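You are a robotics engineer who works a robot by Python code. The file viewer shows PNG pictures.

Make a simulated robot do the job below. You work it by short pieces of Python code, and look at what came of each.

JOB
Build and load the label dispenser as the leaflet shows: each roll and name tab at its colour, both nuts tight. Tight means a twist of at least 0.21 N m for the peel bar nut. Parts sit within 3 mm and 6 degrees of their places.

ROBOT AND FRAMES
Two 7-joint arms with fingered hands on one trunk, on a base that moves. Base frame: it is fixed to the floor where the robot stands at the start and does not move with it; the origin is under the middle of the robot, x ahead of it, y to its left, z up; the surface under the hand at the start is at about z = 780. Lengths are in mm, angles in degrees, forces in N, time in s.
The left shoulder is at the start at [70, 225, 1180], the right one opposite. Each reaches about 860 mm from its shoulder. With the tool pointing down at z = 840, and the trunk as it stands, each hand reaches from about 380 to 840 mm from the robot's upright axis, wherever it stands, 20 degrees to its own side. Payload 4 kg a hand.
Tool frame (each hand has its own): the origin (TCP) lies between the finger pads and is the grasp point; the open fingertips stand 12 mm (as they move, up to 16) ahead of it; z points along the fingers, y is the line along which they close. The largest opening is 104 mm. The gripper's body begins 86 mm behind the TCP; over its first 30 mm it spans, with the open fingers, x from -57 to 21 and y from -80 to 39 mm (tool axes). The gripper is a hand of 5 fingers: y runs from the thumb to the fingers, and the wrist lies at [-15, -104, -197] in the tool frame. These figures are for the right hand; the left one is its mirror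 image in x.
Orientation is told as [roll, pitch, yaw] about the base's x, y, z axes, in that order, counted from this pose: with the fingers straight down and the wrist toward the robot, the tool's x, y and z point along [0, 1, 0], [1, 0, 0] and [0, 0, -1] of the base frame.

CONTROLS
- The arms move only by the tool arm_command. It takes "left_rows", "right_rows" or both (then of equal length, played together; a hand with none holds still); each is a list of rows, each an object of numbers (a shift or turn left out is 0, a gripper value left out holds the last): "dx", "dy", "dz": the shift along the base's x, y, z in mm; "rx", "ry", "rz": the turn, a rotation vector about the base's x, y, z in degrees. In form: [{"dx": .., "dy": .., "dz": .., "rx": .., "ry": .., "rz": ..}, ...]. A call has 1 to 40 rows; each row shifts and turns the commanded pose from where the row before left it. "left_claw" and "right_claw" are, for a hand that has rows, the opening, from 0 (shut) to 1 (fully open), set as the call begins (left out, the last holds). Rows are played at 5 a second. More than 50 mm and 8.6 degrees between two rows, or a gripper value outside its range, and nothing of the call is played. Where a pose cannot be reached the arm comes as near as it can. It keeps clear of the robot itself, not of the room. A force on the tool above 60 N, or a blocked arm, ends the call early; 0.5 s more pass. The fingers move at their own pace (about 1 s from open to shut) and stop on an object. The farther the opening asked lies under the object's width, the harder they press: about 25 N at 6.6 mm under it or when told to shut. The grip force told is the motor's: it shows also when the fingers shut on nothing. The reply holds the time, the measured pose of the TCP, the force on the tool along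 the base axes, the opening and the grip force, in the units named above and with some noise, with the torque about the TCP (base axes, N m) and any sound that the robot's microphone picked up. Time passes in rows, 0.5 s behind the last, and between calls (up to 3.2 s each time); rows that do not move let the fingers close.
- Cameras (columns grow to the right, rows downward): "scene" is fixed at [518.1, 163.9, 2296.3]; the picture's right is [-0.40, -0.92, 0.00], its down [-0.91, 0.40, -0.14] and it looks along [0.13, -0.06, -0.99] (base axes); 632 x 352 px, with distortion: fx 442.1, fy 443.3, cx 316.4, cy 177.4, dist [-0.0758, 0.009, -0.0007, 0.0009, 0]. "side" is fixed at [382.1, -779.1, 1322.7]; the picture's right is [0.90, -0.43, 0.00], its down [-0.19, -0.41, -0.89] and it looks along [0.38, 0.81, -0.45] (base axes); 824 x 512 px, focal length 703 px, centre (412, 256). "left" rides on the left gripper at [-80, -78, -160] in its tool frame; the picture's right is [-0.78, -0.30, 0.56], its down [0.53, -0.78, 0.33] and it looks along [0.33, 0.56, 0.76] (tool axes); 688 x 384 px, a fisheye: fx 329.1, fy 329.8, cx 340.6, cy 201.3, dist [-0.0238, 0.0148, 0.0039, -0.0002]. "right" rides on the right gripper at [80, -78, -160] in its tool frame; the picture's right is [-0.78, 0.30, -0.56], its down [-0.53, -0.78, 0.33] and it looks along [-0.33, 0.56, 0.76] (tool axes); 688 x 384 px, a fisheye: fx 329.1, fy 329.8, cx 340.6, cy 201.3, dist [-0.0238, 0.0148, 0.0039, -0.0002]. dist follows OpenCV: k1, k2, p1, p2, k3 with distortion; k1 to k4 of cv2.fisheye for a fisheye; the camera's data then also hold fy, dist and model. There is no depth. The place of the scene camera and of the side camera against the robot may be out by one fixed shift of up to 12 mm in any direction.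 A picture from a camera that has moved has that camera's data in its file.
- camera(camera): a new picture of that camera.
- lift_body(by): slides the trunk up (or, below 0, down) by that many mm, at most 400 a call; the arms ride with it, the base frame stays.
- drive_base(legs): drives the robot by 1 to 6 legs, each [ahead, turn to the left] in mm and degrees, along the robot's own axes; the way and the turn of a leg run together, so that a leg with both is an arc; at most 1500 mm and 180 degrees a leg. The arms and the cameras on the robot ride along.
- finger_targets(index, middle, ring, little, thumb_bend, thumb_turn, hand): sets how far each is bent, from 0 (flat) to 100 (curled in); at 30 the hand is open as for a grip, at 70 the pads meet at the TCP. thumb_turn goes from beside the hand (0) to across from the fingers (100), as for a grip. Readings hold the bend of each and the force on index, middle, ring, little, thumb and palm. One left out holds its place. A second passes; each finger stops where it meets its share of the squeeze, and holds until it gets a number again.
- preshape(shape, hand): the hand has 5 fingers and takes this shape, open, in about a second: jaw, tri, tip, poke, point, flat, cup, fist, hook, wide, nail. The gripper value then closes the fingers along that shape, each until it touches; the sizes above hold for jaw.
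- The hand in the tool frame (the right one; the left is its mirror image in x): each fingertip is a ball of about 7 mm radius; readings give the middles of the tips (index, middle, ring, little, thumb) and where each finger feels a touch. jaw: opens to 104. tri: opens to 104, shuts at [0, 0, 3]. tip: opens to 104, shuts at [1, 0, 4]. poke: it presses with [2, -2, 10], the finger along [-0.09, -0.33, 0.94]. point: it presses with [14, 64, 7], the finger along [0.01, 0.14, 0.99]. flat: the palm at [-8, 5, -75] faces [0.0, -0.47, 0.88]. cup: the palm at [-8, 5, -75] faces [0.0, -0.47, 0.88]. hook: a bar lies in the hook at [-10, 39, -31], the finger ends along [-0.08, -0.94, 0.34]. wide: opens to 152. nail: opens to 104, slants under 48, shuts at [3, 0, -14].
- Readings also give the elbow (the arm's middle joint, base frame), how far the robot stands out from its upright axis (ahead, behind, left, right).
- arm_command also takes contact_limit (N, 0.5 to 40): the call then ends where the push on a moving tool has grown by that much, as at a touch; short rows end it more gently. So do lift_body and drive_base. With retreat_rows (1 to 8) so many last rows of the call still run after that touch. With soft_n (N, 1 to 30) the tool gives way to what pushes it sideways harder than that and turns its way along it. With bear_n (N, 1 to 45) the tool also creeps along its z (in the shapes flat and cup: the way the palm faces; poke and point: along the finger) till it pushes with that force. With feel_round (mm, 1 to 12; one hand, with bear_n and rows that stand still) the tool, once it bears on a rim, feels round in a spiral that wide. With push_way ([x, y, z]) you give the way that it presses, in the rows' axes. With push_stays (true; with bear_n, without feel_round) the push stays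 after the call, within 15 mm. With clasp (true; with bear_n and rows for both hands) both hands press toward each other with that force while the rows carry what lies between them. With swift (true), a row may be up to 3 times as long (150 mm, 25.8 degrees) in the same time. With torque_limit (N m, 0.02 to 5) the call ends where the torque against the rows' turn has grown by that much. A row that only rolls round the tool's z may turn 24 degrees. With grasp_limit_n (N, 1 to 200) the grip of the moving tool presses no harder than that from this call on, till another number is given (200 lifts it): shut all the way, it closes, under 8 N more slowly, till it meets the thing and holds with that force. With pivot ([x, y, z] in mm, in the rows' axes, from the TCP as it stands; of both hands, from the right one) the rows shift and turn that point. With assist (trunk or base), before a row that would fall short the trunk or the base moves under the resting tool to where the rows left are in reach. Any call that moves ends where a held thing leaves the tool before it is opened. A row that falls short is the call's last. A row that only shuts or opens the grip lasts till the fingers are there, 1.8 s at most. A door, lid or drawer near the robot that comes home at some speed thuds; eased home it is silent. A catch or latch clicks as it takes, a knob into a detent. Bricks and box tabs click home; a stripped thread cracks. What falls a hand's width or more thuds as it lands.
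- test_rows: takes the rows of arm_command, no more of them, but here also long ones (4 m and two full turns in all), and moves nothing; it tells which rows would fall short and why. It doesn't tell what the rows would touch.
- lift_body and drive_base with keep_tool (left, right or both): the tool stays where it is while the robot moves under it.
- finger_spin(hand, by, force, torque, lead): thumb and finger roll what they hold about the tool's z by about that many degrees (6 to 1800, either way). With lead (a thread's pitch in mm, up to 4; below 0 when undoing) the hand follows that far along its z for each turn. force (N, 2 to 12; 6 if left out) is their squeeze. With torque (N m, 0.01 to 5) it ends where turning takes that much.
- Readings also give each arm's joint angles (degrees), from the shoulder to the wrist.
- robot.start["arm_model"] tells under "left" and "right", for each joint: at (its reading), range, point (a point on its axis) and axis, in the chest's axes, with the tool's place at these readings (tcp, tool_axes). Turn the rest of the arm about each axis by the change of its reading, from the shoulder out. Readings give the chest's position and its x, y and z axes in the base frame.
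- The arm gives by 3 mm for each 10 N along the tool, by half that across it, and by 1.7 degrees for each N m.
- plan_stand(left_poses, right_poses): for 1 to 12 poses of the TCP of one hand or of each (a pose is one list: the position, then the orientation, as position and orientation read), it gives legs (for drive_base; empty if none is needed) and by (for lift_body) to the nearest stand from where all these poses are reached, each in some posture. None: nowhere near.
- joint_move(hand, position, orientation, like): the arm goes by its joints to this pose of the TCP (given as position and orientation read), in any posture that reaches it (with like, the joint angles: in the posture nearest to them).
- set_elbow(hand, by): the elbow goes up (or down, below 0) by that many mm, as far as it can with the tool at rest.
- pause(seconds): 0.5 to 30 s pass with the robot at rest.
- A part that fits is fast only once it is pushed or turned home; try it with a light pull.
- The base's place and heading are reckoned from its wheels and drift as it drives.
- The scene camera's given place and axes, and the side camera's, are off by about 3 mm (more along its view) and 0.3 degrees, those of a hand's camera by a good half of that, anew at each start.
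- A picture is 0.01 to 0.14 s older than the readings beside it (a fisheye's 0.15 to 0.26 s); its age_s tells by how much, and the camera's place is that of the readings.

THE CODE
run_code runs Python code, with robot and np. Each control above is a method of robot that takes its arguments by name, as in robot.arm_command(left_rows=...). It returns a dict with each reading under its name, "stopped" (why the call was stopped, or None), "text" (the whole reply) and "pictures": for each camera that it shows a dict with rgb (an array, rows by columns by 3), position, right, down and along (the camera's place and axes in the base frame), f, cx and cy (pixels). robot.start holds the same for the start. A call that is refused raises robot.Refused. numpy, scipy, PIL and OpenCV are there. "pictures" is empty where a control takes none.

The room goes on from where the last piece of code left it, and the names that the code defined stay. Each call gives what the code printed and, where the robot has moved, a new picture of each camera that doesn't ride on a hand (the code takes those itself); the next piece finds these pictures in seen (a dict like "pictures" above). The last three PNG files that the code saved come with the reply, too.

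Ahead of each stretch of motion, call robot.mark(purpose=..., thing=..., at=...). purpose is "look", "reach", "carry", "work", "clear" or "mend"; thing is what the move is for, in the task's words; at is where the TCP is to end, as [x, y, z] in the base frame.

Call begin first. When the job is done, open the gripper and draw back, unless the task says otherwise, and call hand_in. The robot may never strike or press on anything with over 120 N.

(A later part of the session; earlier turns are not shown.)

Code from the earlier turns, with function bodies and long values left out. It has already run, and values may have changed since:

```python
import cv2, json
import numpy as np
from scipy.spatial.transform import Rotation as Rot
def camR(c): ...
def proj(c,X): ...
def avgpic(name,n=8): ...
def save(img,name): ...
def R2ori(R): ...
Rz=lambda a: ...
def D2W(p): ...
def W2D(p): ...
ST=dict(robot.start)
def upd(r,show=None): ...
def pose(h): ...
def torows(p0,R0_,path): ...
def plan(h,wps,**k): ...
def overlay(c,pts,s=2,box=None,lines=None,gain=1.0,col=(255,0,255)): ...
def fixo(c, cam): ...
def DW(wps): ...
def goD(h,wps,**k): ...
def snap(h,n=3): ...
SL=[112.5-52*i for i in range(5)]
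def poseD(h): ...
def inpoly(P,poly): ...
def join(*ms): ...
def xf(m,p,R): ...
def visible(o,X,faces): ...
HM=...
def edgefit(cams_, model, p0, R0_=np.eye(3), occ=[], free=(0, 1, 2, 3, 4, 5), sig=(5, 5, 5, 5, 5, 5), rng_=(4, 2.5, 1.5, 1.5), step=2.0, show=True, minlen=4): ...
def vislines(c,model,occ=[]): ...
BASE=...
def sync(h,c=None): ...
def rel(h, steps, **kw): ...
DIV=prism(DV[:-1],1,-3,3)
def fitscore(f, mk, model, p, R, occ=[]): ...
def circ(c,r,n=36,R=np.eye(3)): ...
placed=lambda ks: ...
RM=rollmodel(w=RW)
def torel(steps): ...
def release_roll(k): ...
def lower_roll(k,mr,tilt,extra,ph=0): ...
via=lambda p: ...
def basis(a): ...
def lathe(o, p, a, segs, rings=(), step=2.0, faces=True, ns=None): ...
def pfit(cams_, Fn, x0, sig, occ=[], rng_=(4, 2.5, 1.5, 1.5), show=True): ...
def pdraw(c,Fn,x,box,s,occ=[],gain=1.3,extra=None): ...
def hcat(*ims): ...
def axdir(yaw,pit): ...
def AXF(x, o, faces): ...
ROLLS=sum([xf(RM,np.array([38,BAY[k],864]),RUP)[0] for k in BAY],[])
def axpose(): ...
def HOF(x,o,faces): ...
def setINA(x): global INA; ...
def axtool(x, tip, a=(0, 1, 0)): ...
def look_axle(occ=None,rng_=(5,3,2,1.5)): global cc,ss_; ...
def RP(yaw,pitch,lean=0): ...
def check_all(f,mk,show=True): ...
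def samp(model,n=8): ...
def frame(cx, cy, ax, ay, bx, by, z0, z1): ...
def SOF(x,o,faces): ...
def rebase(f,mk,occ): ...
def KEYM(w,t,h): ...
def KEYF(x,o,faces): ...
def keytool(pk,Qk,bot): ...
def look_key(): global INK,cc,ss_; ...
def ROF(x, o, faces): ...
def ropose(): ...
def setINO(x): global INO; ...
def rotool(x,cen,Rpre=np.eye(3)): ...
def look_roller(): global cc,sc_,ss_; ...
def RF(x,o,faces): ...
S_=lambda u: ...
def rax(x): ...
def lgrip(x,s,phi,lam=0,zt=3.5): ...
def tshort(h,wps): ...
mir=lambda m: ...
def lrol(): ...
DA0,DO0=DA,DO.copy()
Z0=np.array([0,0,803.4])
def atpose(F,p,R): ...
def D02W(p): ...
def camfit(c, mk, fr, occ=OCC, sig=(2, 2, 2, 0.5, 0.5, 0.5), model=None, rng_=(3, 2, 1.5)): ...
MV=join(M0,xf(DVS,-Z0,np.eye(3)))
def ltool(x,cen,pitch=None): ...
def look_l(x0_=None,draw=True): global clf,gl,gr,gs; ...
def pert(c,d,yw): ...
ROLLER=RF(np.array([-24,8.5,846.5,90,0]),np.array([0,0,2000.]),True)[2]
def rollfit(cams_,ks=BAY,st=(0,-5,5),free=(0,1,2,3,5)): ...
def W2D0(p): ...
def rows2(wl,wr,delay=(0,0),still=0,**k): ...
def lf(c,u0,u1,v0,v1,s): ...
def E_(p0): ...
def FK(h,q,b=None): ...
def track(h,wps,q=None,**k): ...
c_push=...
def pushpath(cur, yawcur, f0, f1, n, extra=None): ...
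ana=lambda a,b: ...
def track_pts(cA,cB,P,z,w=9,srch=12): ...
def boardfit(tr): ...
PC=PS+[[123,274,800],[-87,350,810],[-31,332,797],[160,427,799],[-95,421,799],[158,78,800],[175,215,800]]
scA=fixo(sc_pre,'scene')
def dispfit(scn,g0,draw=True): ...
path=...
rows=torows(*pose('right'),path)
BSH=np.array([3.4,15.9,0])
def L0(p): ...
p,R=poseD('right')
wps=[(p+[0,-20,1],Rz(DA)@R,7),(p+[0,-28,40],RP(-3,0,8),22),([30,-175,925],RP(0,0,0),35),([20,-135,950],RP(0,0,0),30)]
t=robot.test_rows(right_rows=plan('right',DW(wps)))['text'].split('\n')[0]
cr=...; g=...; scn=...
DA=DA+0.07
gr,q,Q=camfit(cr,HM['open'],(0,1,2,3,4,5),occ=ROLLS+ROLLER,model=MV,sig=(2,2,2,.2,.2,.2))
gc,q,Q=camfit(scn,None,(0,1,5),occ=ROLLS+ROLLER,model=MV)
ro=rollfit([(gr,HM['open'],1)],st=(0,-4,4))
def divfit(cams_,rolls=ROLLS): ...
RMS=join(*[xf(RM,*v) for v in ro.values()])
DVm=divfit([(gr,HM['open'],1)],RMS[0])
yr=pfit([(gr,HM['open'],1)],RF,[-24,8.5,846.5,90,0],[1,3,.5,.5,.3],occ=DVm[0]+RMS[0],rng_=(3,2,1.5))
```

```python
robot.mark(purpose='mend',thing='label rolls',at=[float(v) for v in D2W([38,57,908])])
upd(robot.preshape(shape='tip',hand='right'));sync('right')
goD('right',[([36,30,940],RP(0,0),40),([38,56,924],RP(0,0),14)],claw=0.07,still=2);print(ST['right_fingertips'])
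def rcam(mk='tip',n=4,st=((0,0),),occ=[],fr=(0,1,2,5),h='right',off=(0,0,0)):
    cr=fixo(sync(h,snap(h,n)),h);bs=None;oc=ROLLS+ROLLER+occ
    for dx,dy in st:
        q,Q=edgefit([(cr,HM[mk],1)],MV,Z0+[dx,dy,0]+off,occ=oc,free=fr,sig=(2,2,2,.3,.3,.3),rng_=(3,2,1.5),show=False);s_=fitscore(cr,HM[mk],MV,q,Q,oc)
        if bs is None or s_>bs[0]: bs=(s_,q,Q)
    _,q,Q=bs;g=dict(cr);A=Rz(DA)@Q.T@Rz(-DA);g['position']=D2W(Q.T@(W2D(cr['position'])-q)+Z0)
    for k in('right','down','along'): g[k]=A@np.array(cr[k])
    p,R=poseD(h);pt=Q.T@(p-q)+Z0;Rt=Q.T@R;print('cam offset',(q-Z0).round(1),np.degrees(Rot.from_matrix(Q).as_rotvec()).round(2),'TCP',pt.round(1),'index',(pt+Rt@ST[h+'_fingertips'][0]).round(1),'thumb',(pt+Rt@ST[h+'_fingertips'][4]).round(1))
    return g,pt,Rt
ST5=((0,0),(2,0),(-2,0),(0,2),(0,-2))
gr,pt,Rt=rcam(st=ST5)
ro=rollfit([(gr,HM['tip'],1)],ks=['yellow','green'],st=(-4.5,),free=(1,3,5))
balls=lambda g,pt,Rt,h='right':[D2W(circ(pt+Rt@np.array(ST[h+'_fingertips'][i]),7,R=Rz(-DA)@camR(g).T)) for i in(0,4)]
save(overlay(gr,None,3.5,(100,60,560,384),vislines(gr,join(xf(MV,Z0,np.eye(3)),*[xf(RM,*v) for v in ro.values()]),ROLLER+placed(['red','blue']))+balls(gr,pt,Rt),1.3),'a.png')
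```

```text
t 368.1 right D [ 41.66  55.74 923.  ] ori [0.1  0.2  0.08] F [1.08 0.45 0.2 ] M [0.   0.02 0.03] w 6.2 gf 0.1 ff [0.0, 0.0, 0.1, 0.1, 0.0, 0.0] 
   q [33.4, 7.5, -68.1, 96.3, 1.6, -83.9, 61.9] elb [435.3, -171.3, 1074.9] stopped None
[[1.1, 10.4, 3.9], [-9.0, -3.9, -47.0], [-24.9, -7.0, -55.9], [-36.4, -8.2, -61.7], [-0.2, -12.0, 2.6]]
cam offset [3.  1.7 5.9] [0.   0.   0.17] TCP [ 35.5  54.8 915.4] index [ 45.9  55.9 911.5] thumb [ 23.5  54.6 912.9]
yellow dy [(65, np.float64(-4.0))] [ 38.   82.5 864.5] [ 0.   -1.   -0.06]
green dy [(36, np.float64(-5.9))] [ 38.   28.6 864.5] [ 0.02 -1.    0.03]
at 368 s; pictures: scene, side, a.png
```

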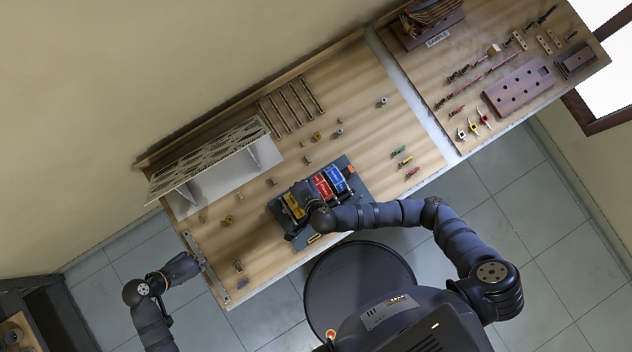

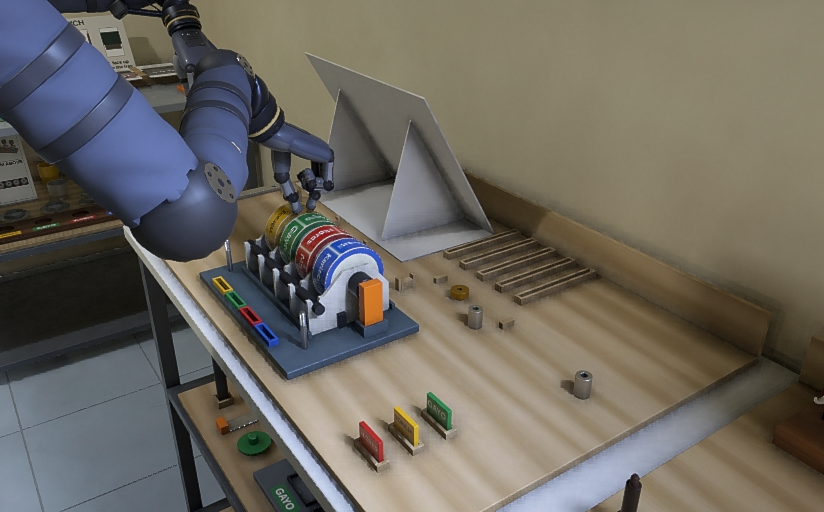

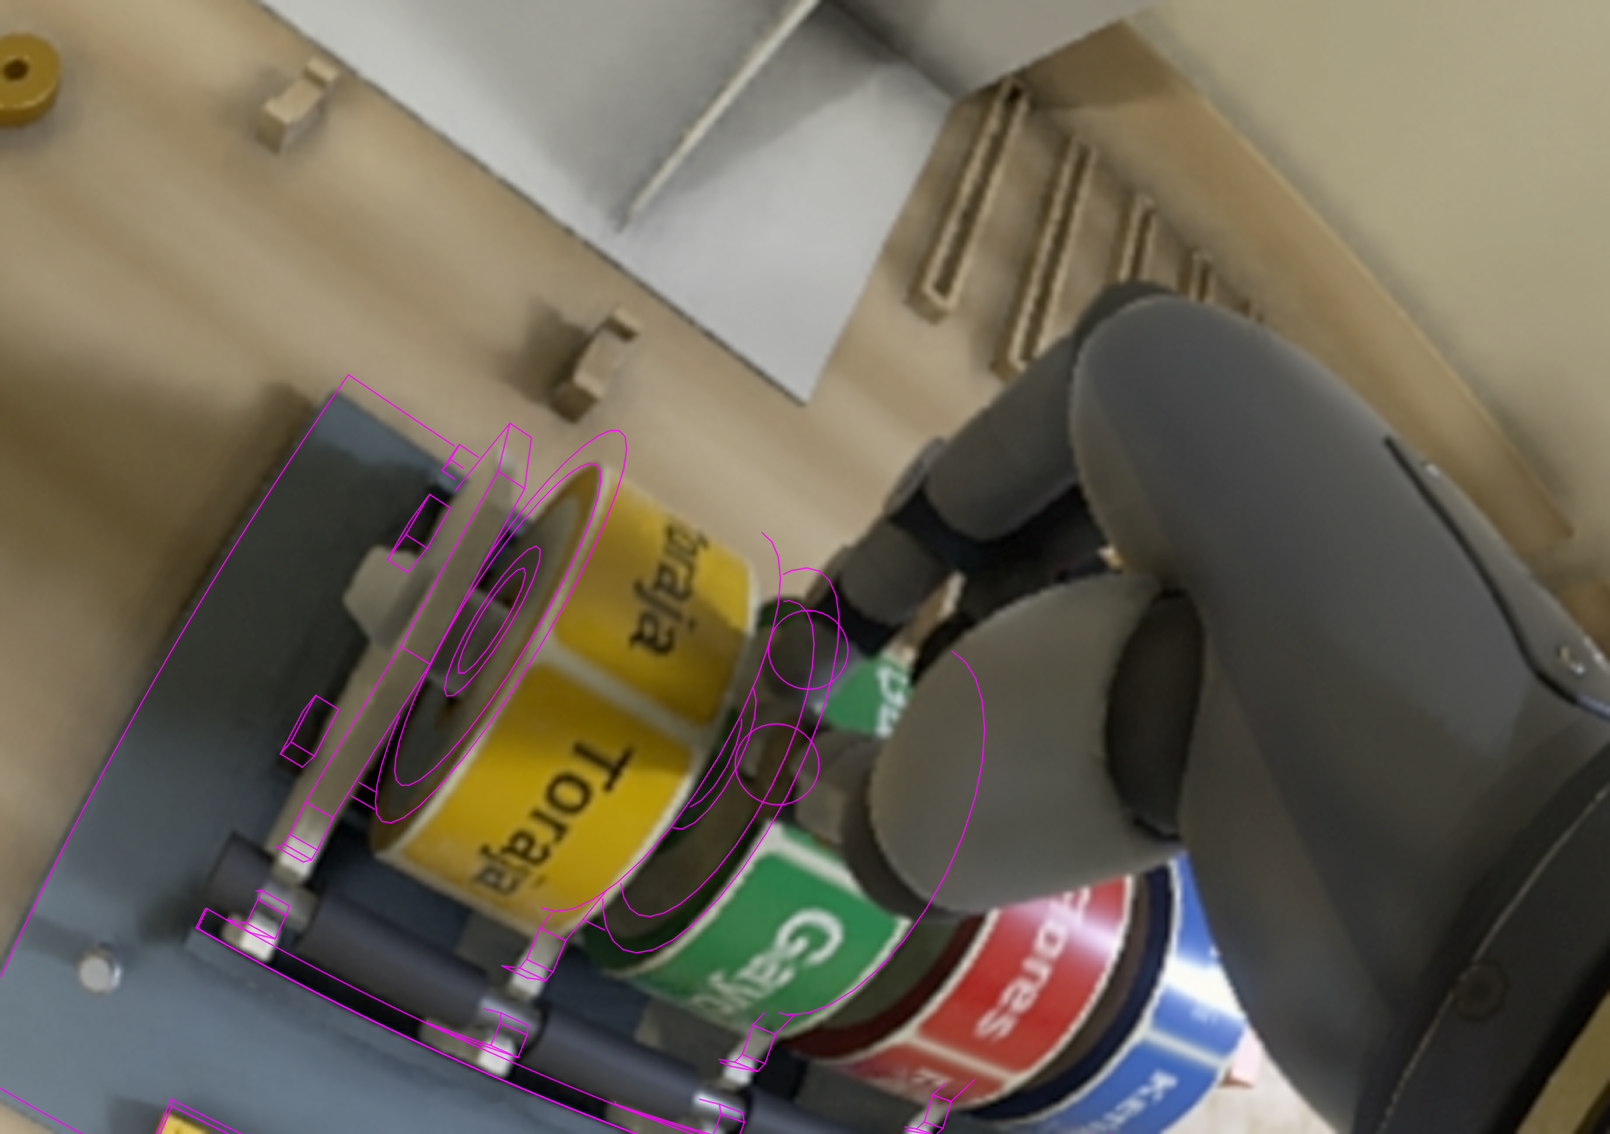

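```python
def gridfit(c,mk,model,occ,rng=(6,6,5),step=.75,p0=Z0,R0_=np.eye(3),ret=False):
    S=[];Dn=[]
    for a,b in model[1]:
        L=np.linalg.norm(b-a)
        if L<3: continue
        for t in np.linspace(1/L,1-1/L,max(2,int(L/2.5))): S.append(a+(b-a)*t);Dn.append((b-a)/L)
    X=np.array(S)@R0_.T+p0;Dn=np.array(Dn)@R0_.T;u=proj(c,D2W(X));H,W_=c['rgb'].shape[:2]
    ok=(u[:,0]>8)&(u[:,0]<W_-9)&(u[:,1]>8)&(u[:,1]<H-9)
    if c.get('model')=='fisheye': ok&=np.hypot(u[:,0]-c['cx'],u[:,1]-c['cy'])<345
    if mk is not None: ok&=~inpoly(u,mk)
    i=np.where(ok)[0];i=i[visible(W2D(c['position']),X[i],xf(model,p0,R0_)[0]+occ)];X,Dn,u=X[i],Dn[i],u[i]
    t=proj(c,D2W(X+Dn))-u;tl=np.linalg.norm(t,axis=1);t/=tl[:,None];n=np.c_[-t[:,1],t[:,0]]
    J=np.stack([proj(c,D2W(X+e))-u for e in np.eye(3)],2)
    im=np.sqrt(c['rgb'].astype(np.float32)/255);im=cv2.GaussianBlur(im,(0,0),.5);gx=cv2.Sobel(im,cv2.CV_32F,1,0)/8;gy=cv2.Sobel(im,cv2.CV_32F,0,1)/8
    G=np.stack(np.meshgrid(*[np.arange(-r_,r_+.01,step) if r_ else [0.] for r_ in rng],indexing='ij'),-1).reshape(-1,3)
    U=(u[None]+np.einsum('pij,gj->gpi',J,G)).astype(np.float32);a=cv2.remap(gx,U[...,0],U[...,1],cv2.INTER_LINEAR);b=cv2.remap(gy,U[...,0],U[...,1],cv2.INTER_LINEAR)
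    gn=np.linalg.norm(a*n[None,:,0,None]+b*n[None,:,1,None],axis=2);gt=np.linalg.norm(a*t[None,:,0,None]+b*t[None,:,1,None],axis=2)
    sc=(np.clip(gn-gt,0,.12)*np.minimum(tl,1.5)).sum(1);k=np.argmax(sc);far=np.linalg.norm(G-G[k],axis=1)>3.5
    if ret: return G,sc
    return G[k],sc[k],sc[far].max() if far.any() else 0
STUDS=[np.array([-55.7,135.6]),np.array([-55.9,-118.3])]
def tool_from(g,cr,q,Q,h):
    p,R=poseD(h);return Q.T@(p-q)+Z0,Q.T@R
def rcam(mk='tip',n=4,occ=[],fr=(0,1,2,5),h='right',off=(0,0,0),cr=None,rng=(6,6,4)):
    cr=cr or fixo(sync(h,snap(h,n)),h);oc=ROLLS+ROLLER+occ
    d,s1,s2=gridfit(cr,HM[mk],MV,oc,rng=rng,p0=Z0+off)
    q,Q=edgefit([(cr,HM[mk],1)],MV,Z0+d+off,occ=oc,free=fr,sig=(1,1,1,.3,.3,.3),rng_=(1.5,1.5),show=False)
    g=dict(cr);A=Rz(DA)@Q.T@Rz(-DA);g['position']=D2W(Q.T@(W2D(cr['position'])-q)+Z0)
    for k in('right','down','along'): g[k]=A@np.array(cr[k])
    p,R=poseD(h);pt=Q.T@(p-q)+Z0;Rt=Q.T@R;print('grid',d,round(s1,1),round(s2,1),'cam offset',(q-Z0).round(1),np.degrees(Rot.from_matrix(Q).as_rotvec()).round(2),'TCP',pt.round(1),'index',(pt+Rt@ST[h+'_fingertips'][0]).round(1),'thumb',(pt+Rt@ST[h+'_fingertips'][4]).round(1))
    rcam.raw=cr;return g,pt,Rt
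gr,pt,Rt=rcam()
ro=rollfit([(gr,HM['tip'],1)],ks=['yellow','green'],st=(-4.5,),free=(1,3,5))
save(overlay(gr,None,3.5,(100,60,560,384),vislines(gr,join(xf(MV,Z0,np.eye(3)),*[xf(RM,*v) for v in ro.values()]),ROLLER+placed(['red','blue']))+balls(gr,pt,Rt),1.3),'a.png')
```

```text
grid [-1.5  1.5  2. ] 25.7 23.2 cam offset [-2.2  1.5  3.1] [ 0.    0.   -0.18] TCP [ 40.3  55.2 918.2] index [ 50.7  56.4 914.2] thumb [ 28.3  54.9 915.6]
yellow dy [(85, np.float64(-3.9))] [ 38.   82.6 864.5] [ 0.02 -1.   -0.02]
green dy [(38, np.float64(-6.2))] [ 38.   28.3 864.5] [-0.   -1.    0.04]
at 368 s; pictures: a.png
```

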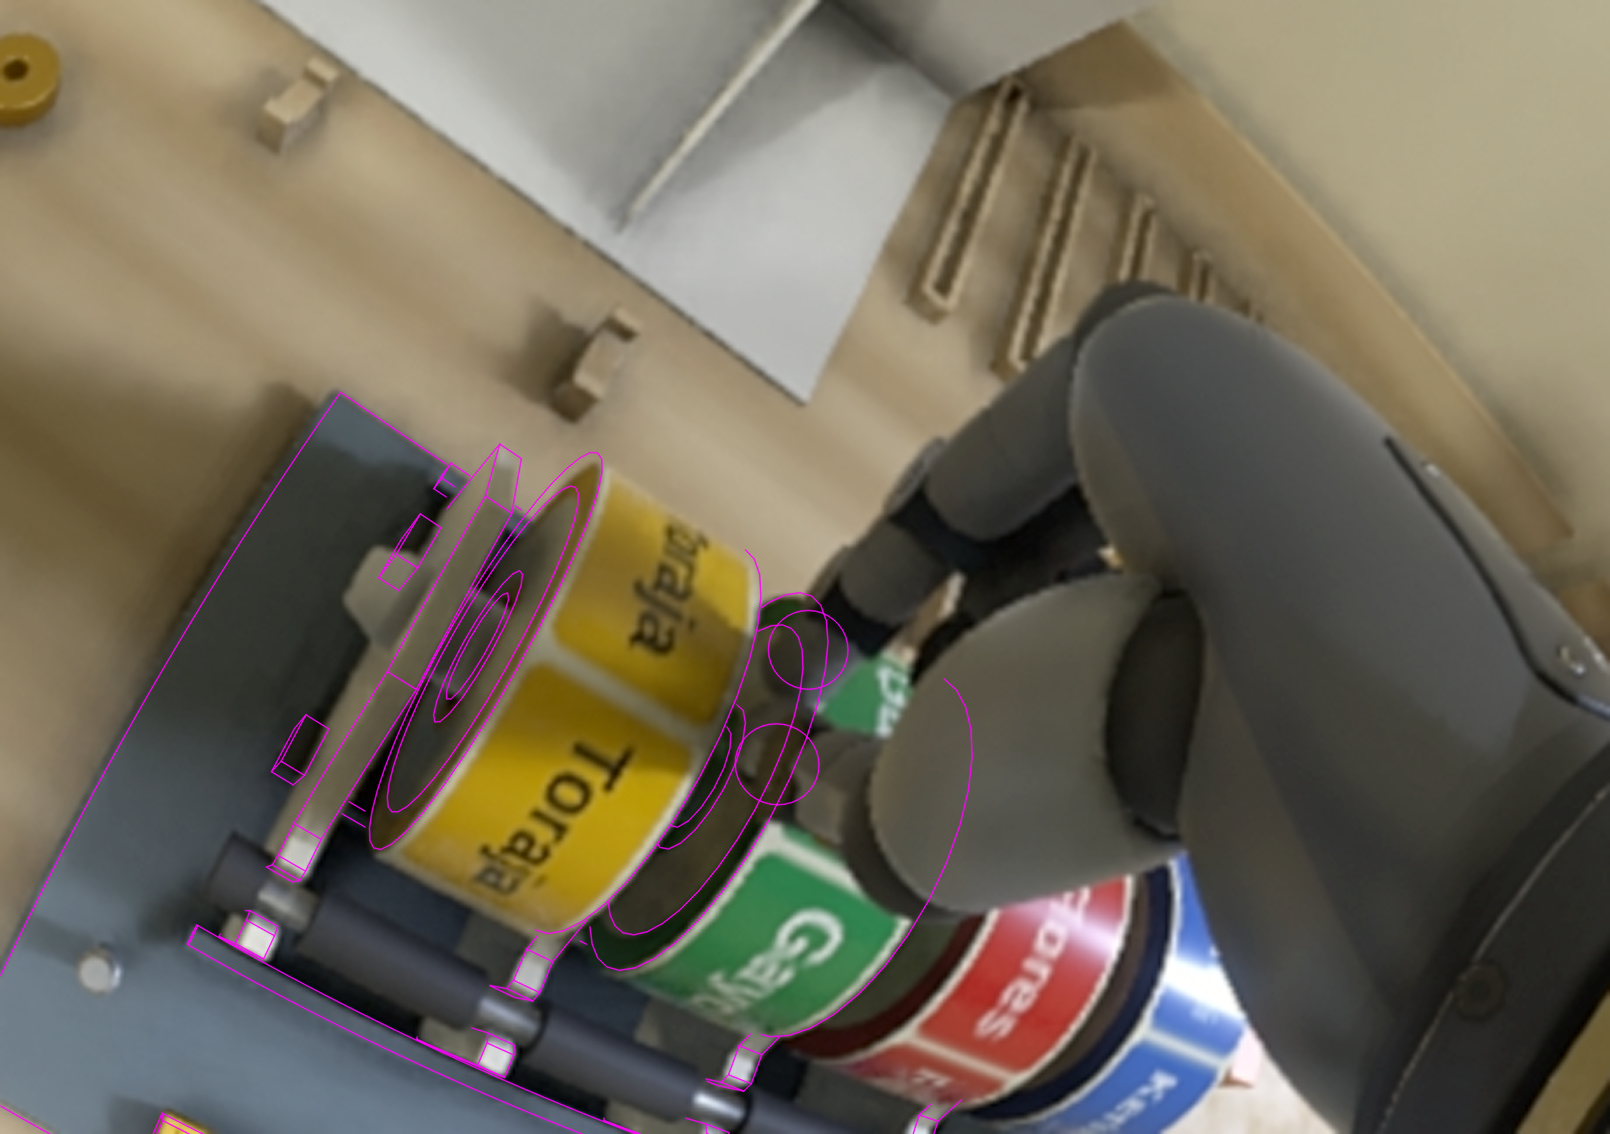

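```python
r=rel('right',[(-1,0.5,-5,0,0,-2),(-.5,0.5,-4.5,0,0,-1.8),(0,.8,-2.5),(0,1.3,0),(0,1.3,0),(0,1.0,0),(0,0,0)],contact_limit=5);print(ST['right_fingertips'])
gr,pt,Rt=rcam()
ro=rollfit([(gr,HM['tip'],1)],ks=['yellow','green'],st=(-4.5,0),free=(1,3,5))
save(overlay(gr,None,3.5,(100,60,560,384),vislines(gr,join(xf(MV,Z0,np.eye(3)),*[xf(RM,*v) for v in ro.values()]),ROLLER+placed(['red','blue']))+balls(gr,pt,Rt),1.3),'a.png')
```

```text
t 369.7 right D [ 39.03  60.57 911.1 ] ori [ 0.    0.3  -3.62] F [-0.17 -0.48 -0.5 ] M [ 0.02 -0.02  0.  ] w 7.7 gf 0.0 ff [0.1, 0.0, 0.1, 0.1, 0.4, 0.1] 
   q [31.9, 5.4, -68.4, 93.7, -1.6, -84.8, 65.3] elb [429.7, -158.8, 1070.3] stopped None
[[1.1, 10.4, 3.9], [-9.0, -3.9, -47.0], [-24.6, -7.4, -54.0], [-36.4, -8.2, -61.7], [0.5, -11.3, 2.7]]
grid [-0.75  0.75  2.75] 27.3 25.3 cam offset [-1.4  1.   2.8] [ 0.    0.   -0.21] TCP [ 38.   59.9 906.3] index [ 48.4  60.4 902.4] thumb [ 26.7  61.1 903.7]
yellow dy [(71, np.float64(-1.3)), (64, np.float64(-1.7))] [ 38.   85.2 864.5] [-0.01 -1.    0.02]
green dy [(32, np.float64(-5.0)), (18, np.float64(4.5))] [ 38.   29.5 864.5] [ 0.02 -1.    0.02]
at 370 s; pictures: scene, side, a.png
```

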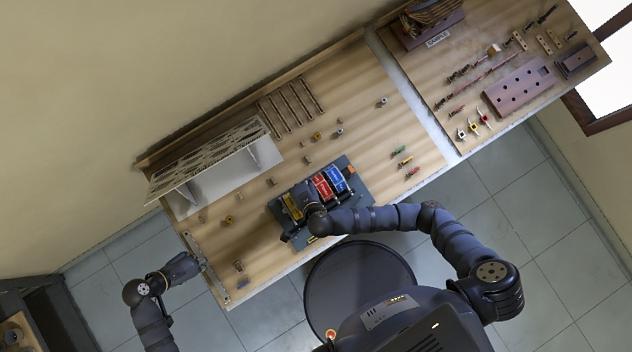

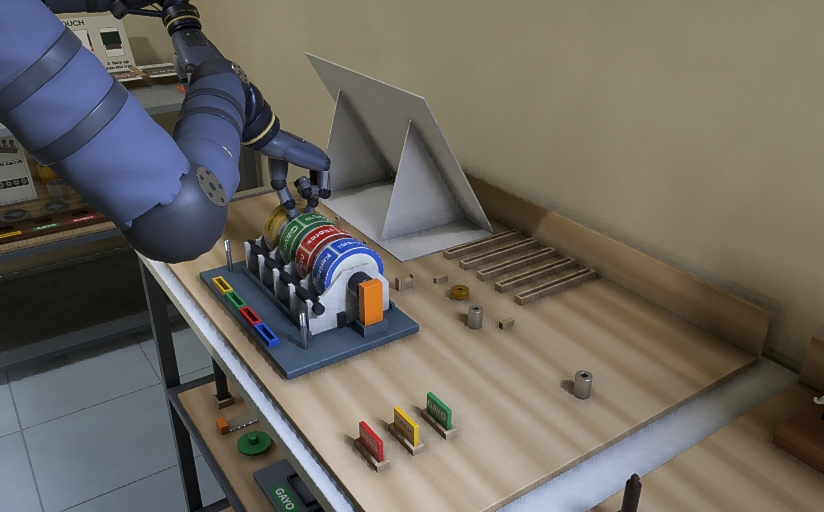

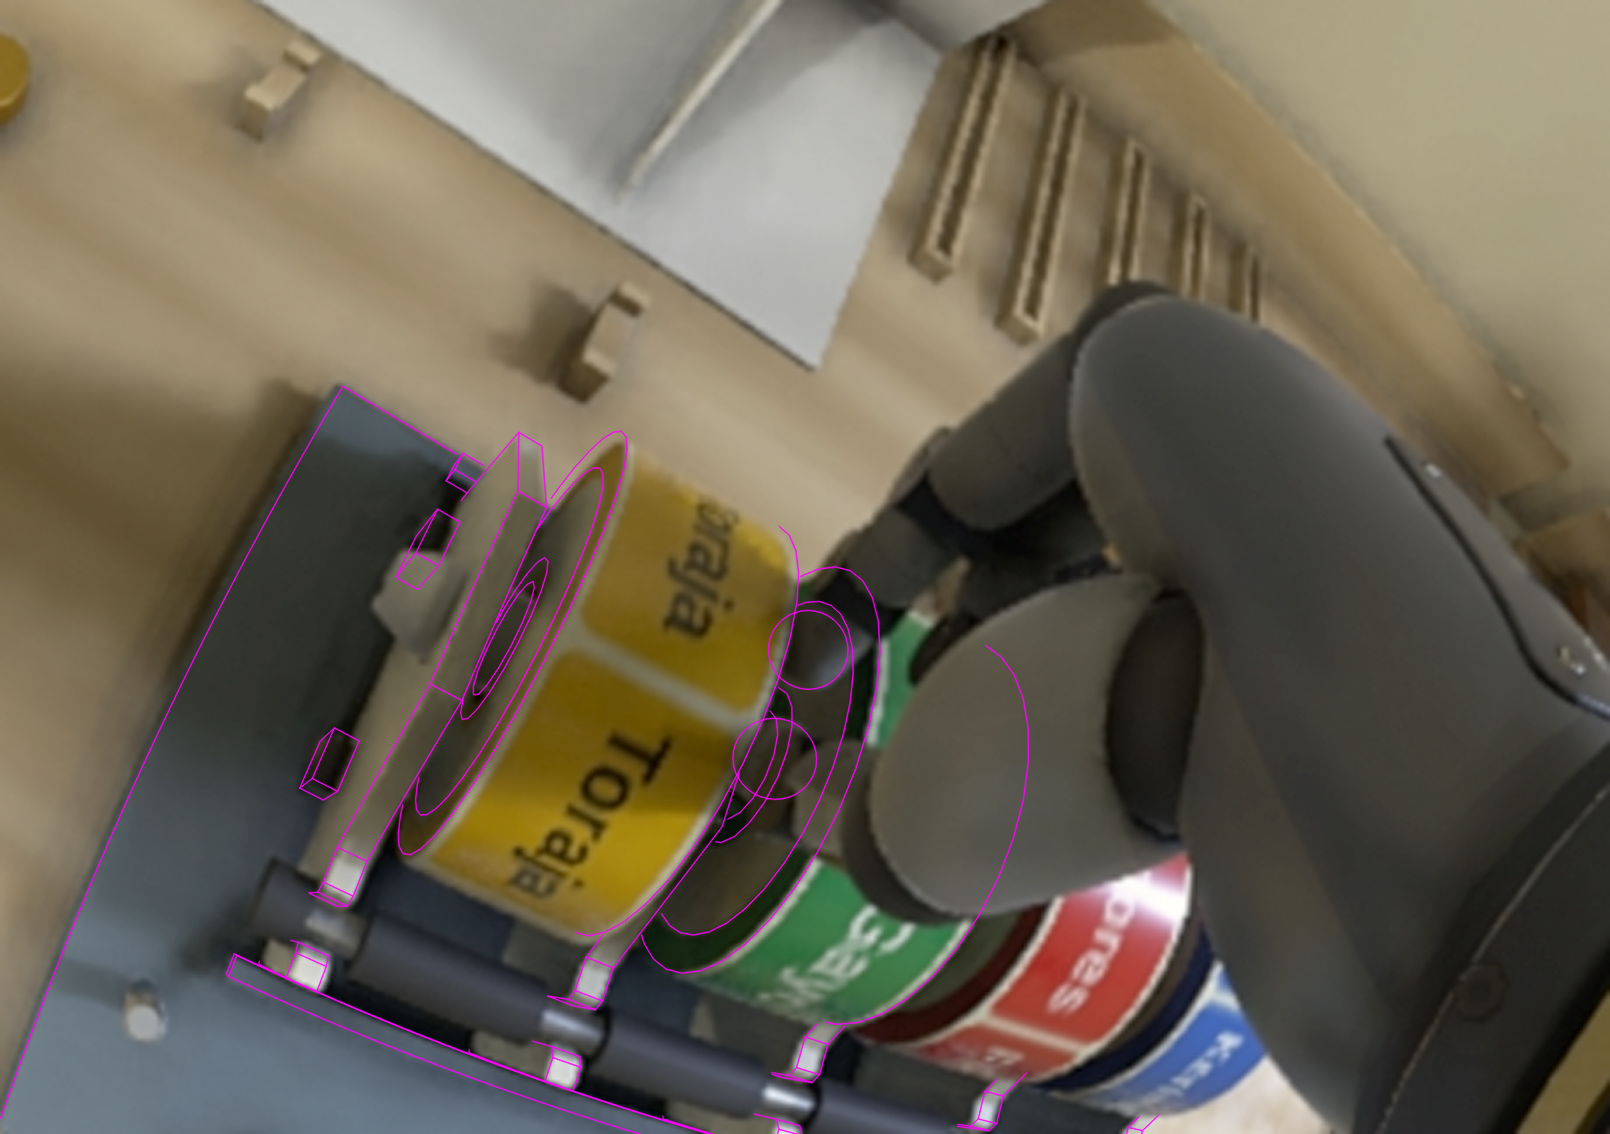

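```python
cyc=[(0,-2.5,4),(0,-2.5,12),(0,-22,3),(0,-25,0),(0,-5,-4),(0,0,-7),(0,0,-5),(0,.6,-3),(0,1.6,0),(0,1.5,0),(0,1.3,0),(0,0,0)]
print(np.sum(cyc,0))
st=[(0,1.2,0),(0,0,0)]+cyc*3
t=robot.test_rows(right_rows=torel(st))['text'].split('\n')[0];print(t)
if t.startswith('every'):
    r=rel('right',st);print(ST['right_fingertips'])
    gr,pt,Rt=rcam();scn=fixo(avgpic('scene',16),'scene');gc,q,Q=camfit(scn,None,(0,1),occ=ROLLS+ROLLER,model=MV);print(q)
    ro=rollfit([(gr,HM['tip'],1)],st=(-2,2),free=(1,3,5));print();ro2=rollfit([(gc,None,1)],st=(-2,2),free=(1,))
    save(overlay(gr,None,4,(0,20,460,384),vislines(gr,join(xf(MV,Z0,np.eye(3)),*[xf(RM,*v) for v in ro.values()]),ROLLER)+balls(gr,pt,Rt),1.3),'a.png')
```

```text
[  0. -52.   0.]
every row is in reach
t 377.5 right D [ 38.45 -92.56 910.5 ] ori [ 0.    0.3  -3.62] F [-0.14  0.42  0.1 ] M [ 0.01 -0.03  0.  ] w 8.6 gf 0.1 ff [0.2, 0.1, 0.0, 0.0, 0.3, 0.0] 
   q [28.8, 28.5, -60.3, 107.3, 7.9, -76.5, 59.2] elb [402.5, -286.8, 1088.0] stopped None
[[1.1, 10.4, 3.9], [-9.0, -3.9, -47.0], [-24.6, -7.4, -54.0], [-36.4, -8.2, -61.7], [0.5, -11.3, 2.7]]
grid [ 0.    0.75 -1.75] 67.0 60.9 cam offset [ 0.2  0.8 -1.2] [ 0.    0.   -0.03] TCP [ 37.8 -92.7 909.6] index [ 48.2 -92.3 905.7] thumb [ 26.5 -91.5 907. ]
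[-0.96  0.55  0.  ]
yellow dy [(79, np.float64(0.8)), (53, np.float64(1.1))] [ 38.   87.3 864.5] [-0.06 -1.    0.02]
green dy [(101, np.float64(1.3)), (37, np.float64(-2.8))] [ 38.   35.8 864.5] [-0.06 -1.    0.03]
red dy [(45, np.float64(-0.0)), (24, np.float64(-4.5))] [ 38.  -17.5 864.5] [-0.05 -1.    0.02]
blue dy [(73, np.float64(0.6)), (56, np.float64(-2.6))] [ 38.  -68.9 864.5] [-0.05 -1.    0.04]

yellow dy [(11, np.float64(1.6)), (11, np.float64(1.6))] [ 38.   88.1 864.5] [ 0. -1.  0.]
green dy [(29, np.float64(2.9)), (29, np.float64(2.9))] [ 38.   37.4 864.5] [ 0. -1.  0.]
red dy [(29, np.float64(-0.1)), (29, np.float64(-0.1))] [ 38.  -17.6 864.5] [ 0. -1.  0.]
blue dy [(15, np.float64(4.2)), (15, np.float64(4.3))] [ 38.  -65.3 864.5] [ 0. -1.  0.]
at 378 s; pictures: scene, side, a.png
```

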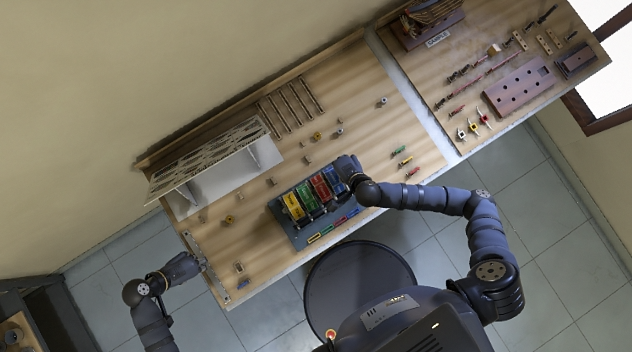

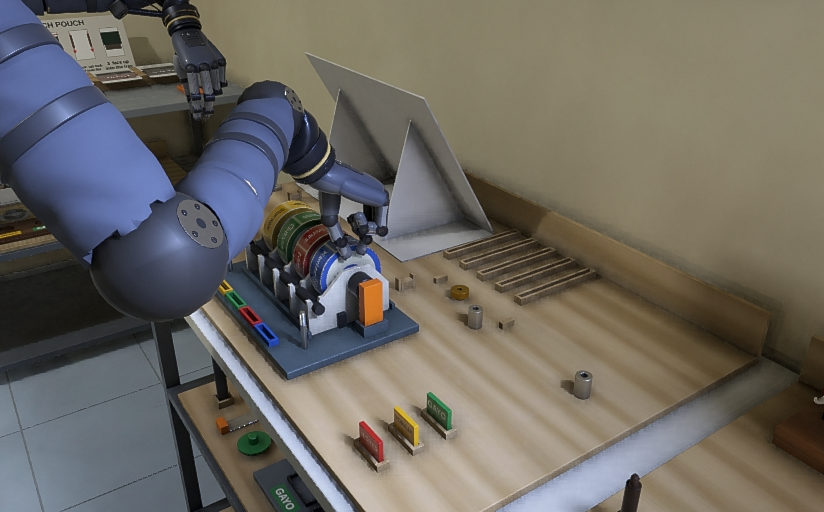

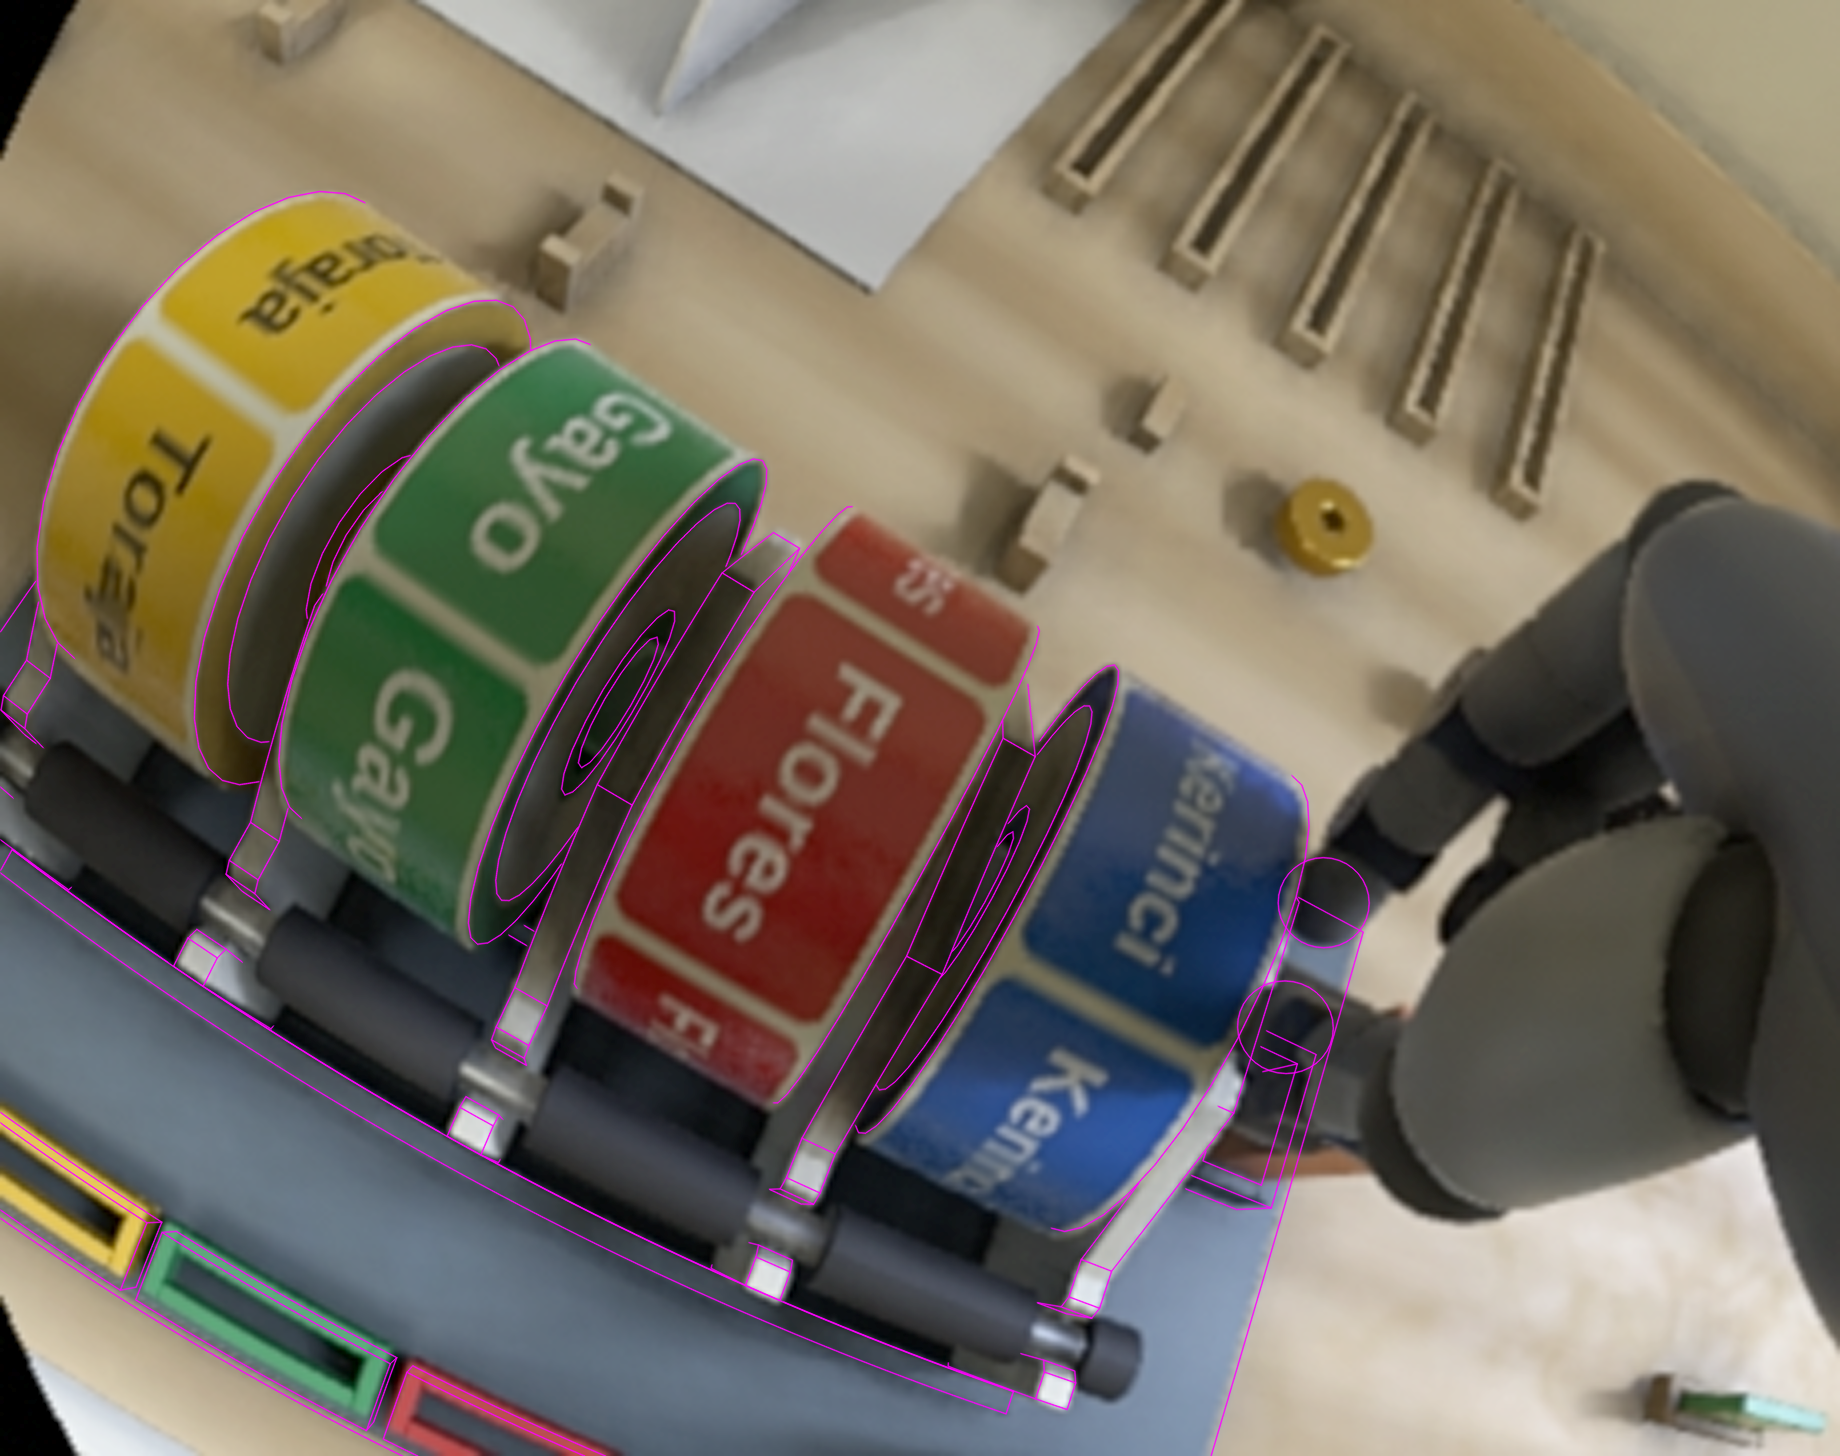

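```python
def fixcam(nm,n=10,occ=[],mk=None):
    c=fixo(avgpic(nm,n),nm);oc=ROLLS+ROLLER+occ;d,s1,s2=gridfit(c,mk,MV,oc,rng=(5,5,0),step=.5)
    q,Q=edgefit([(c,mk,1)],MV,Z0+d,occ=oc,free=(0,1),sig=(1,1,1,.3,.3,.3),rng_=(1.2,1.2),show=False);g=dict(c);g['position']=c['position']-Rz(DA)@(q-Z0);print(nm,'offset',(q-Z0).round(1),round(s1,1),round(s2,1));return g
gs=fixcam('side',12);gc=fixcam('scene',16)
def SPF(x,o,faces):
    # centre of the top (3), r, height, bore r, tilt x, tilt y
    a=np.array([np.radians(x[6]),np.radians(x[7]),1.]) if len(x)>6 else np.array([0,0,1.])
    return lathe(o,x[:3],a,[(-x[4],0,x[3],x[3],8)],[(0,x[3],28),(-x[4],x[3],28),(0,x[5],16)],faces=faces)
SP={}
for k,p0 in[('s1',[178,-205,819]),('s2',[189,-396,819])]:
    x=np.r_[L0(p0),10,29,4.5];SP[k]=pfit([(gs,None,1),(gc,None,.5)],SPF,x,[2,2,1.5,1,1.5,1],rng_=(3,2,1.5));print(x[:3])
def crop(c,P,w,s,Fn=None,x=None,gain=1.2,occ=[],extra=None):
    u=proj(c,D2W(P))[0].round().astype(int);H,W_=c['rgb'].shape[:2];u=np.clip(u,[w,w],[W_-w,H-w]);bx=(u[0]-w,u[1]-w,u[0]+w,u[1]+w)
    return pdraw(c,Fn,x,bx,s,occ=occ,gain=gain,extra=extra) if Fn else overlay(c,None,s,bx,extra,gain)
save(hcat(*[crop(gs,SP[k][:3]-[0,0,14],22,11,SPF,SP[k]) for k in SP],crop(gs,SP['s2'][:3]-[0,0,14],22,11),crop(gs,[-55.9,-118.3,840],22,11)),'a.png')
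save(hcat(crop(c_push,E_([0,0,0])*0+W2D(D02W([178,-205,810])),35,9),crop(c_push,W2D(D02W([189,-396,810])),35,9)),'b.png')
```

```text
side offset [-1.7  1.1  0. ] 48.3 48.1
scene offset [-3.4  1.   0. ] 27.5 27.0
pfit [ 176.64 -182.49  818.06    9.79   28.56    3.86] n [70, 49] mad 0.17
[ 177.32 -177.02  819.  ]
pfit [ 188.8  -371.1   817.84    7.5    31.39    1.22] n [72, 56] mad 0.31
[ 190.1  -367.91  819.  ]
at 378 s; pictures: a.png, b.png
```

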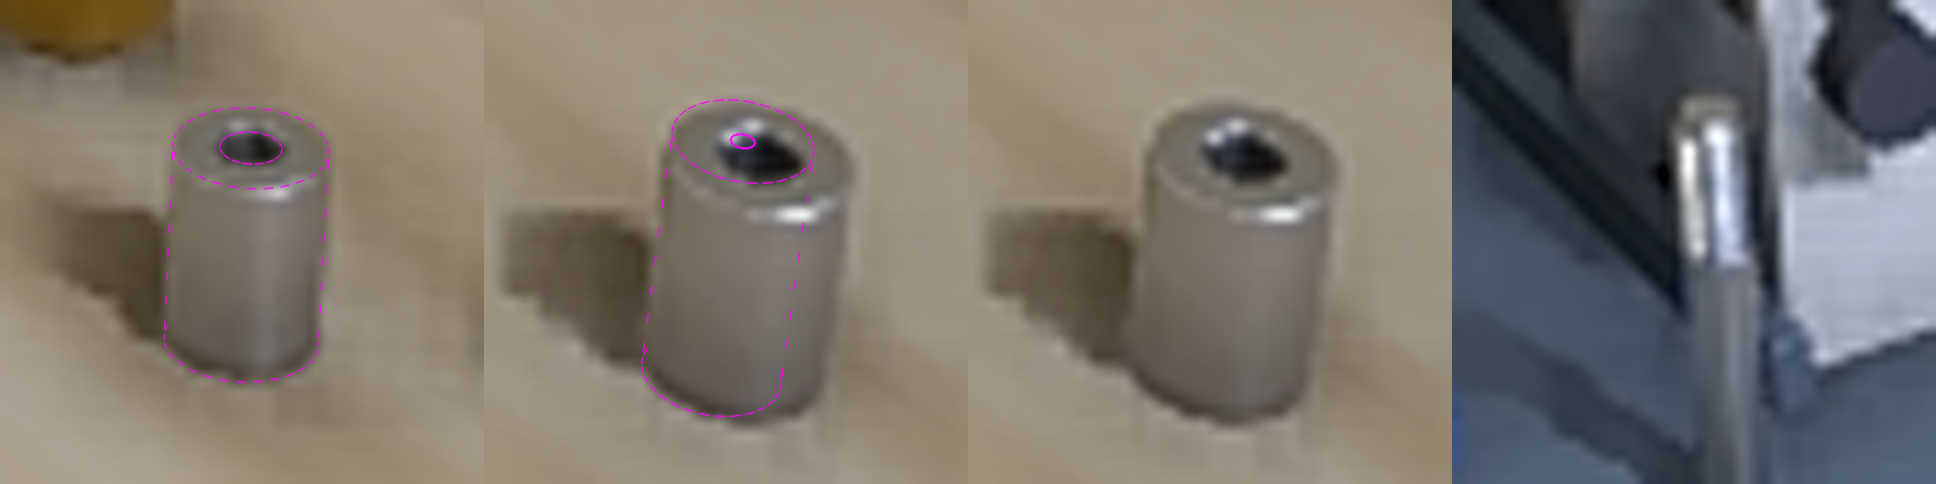

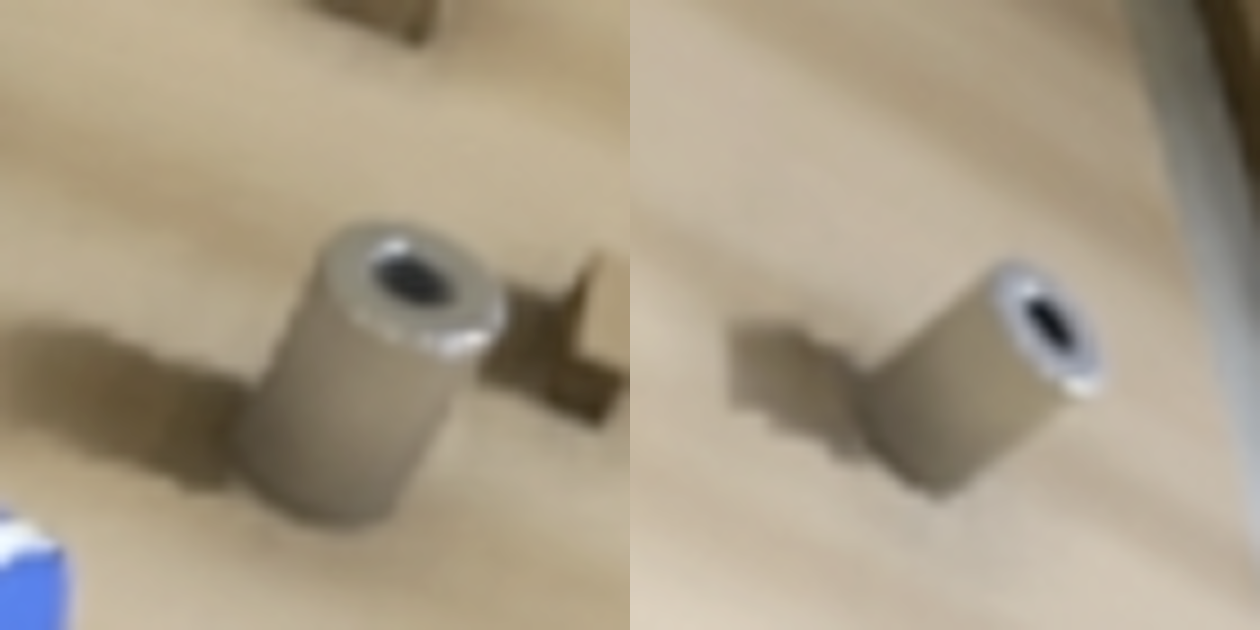

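```python
robot.mark(purpose='reach',thing='spacer',at=[float(v) for v in D2W([177,-181,814])])
p,R=poseD('right')
wps=[(p+[2,-9,14],None,10),([75,-130,928],RP(3,0),35),([172,-179,880],RP(23,0),38),([177,-181,856],RP(25,0),16)]
t=robot.test_rows(right_rows=plan('right',DW(wps)))['text'].split('\n')[0];print(t)
if t.startswith('every'):
    rows=plan('right',DW(wps));upd(robot.arm_command(right_rows=rows[:2]));upd(robot.arm_command(right_rows=rows[2:]+[{}]*2,right_claw=0.36),'right') if False else None
    upd(robot.arm_command(right_rows=rows[2:]+[{}]*2,right_claw=0.36),'right');print(ST['right_fingertips'])
    cr=fixo(sync('right',snap('right',5)),'right');c_s1=cr
    x=pfit([(cr,HM['tip'],1)],SPF,np.r_[177,-181,819,10,30,4.5],[3,3,0.7,.3,.3,1],rng_=(6,4,2.5,1.5))
    gs2=dict(gs);gs2['rgb']=avgpic('side',8)['rgb'];p,R=poseD('right');print(p)
    save(hcat(crop(cr,x[:3],80,6,SPF,x,extra=balls(cr,p,R)),crop(gs2,x[:3]+[0,0,20],48,10,SPF,x,extra=balls(gs2,p,R))),'a.png')
```

```text
every row is in reach
t 380.2 right D [ 180.01 -181.89  860.6 ] ori [-0.2   0.1  24.88] F [-0.3   0.04 -0.1 ] M [-0.02 -0.02  0.  ] w 37.0 gf 0.1 ff [0.0, 0.0, 0.0, 0.0, 0.0, 0.0] 
   q [45.9, 27.4, -63.3, 63.8, 54.6, -39.1, -1.3] elb [472.3, -281.7, 1144.0] stopped None
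[[-0.9, 25.3, 4.1], [-9.0, -3.9, -47.0], [-24.6, -7.4, -54.0], [-36.4, -8.2, -61.7], [-0.1, -26.9, 3.1]]
pfit [ 172.4  -183.49  818.98    9.95   26.69    4.45] n [74] mad 0.18
[ 177.76 -182.12  858.2 ]
at 380 s; pictures: scene, side, a.png
```

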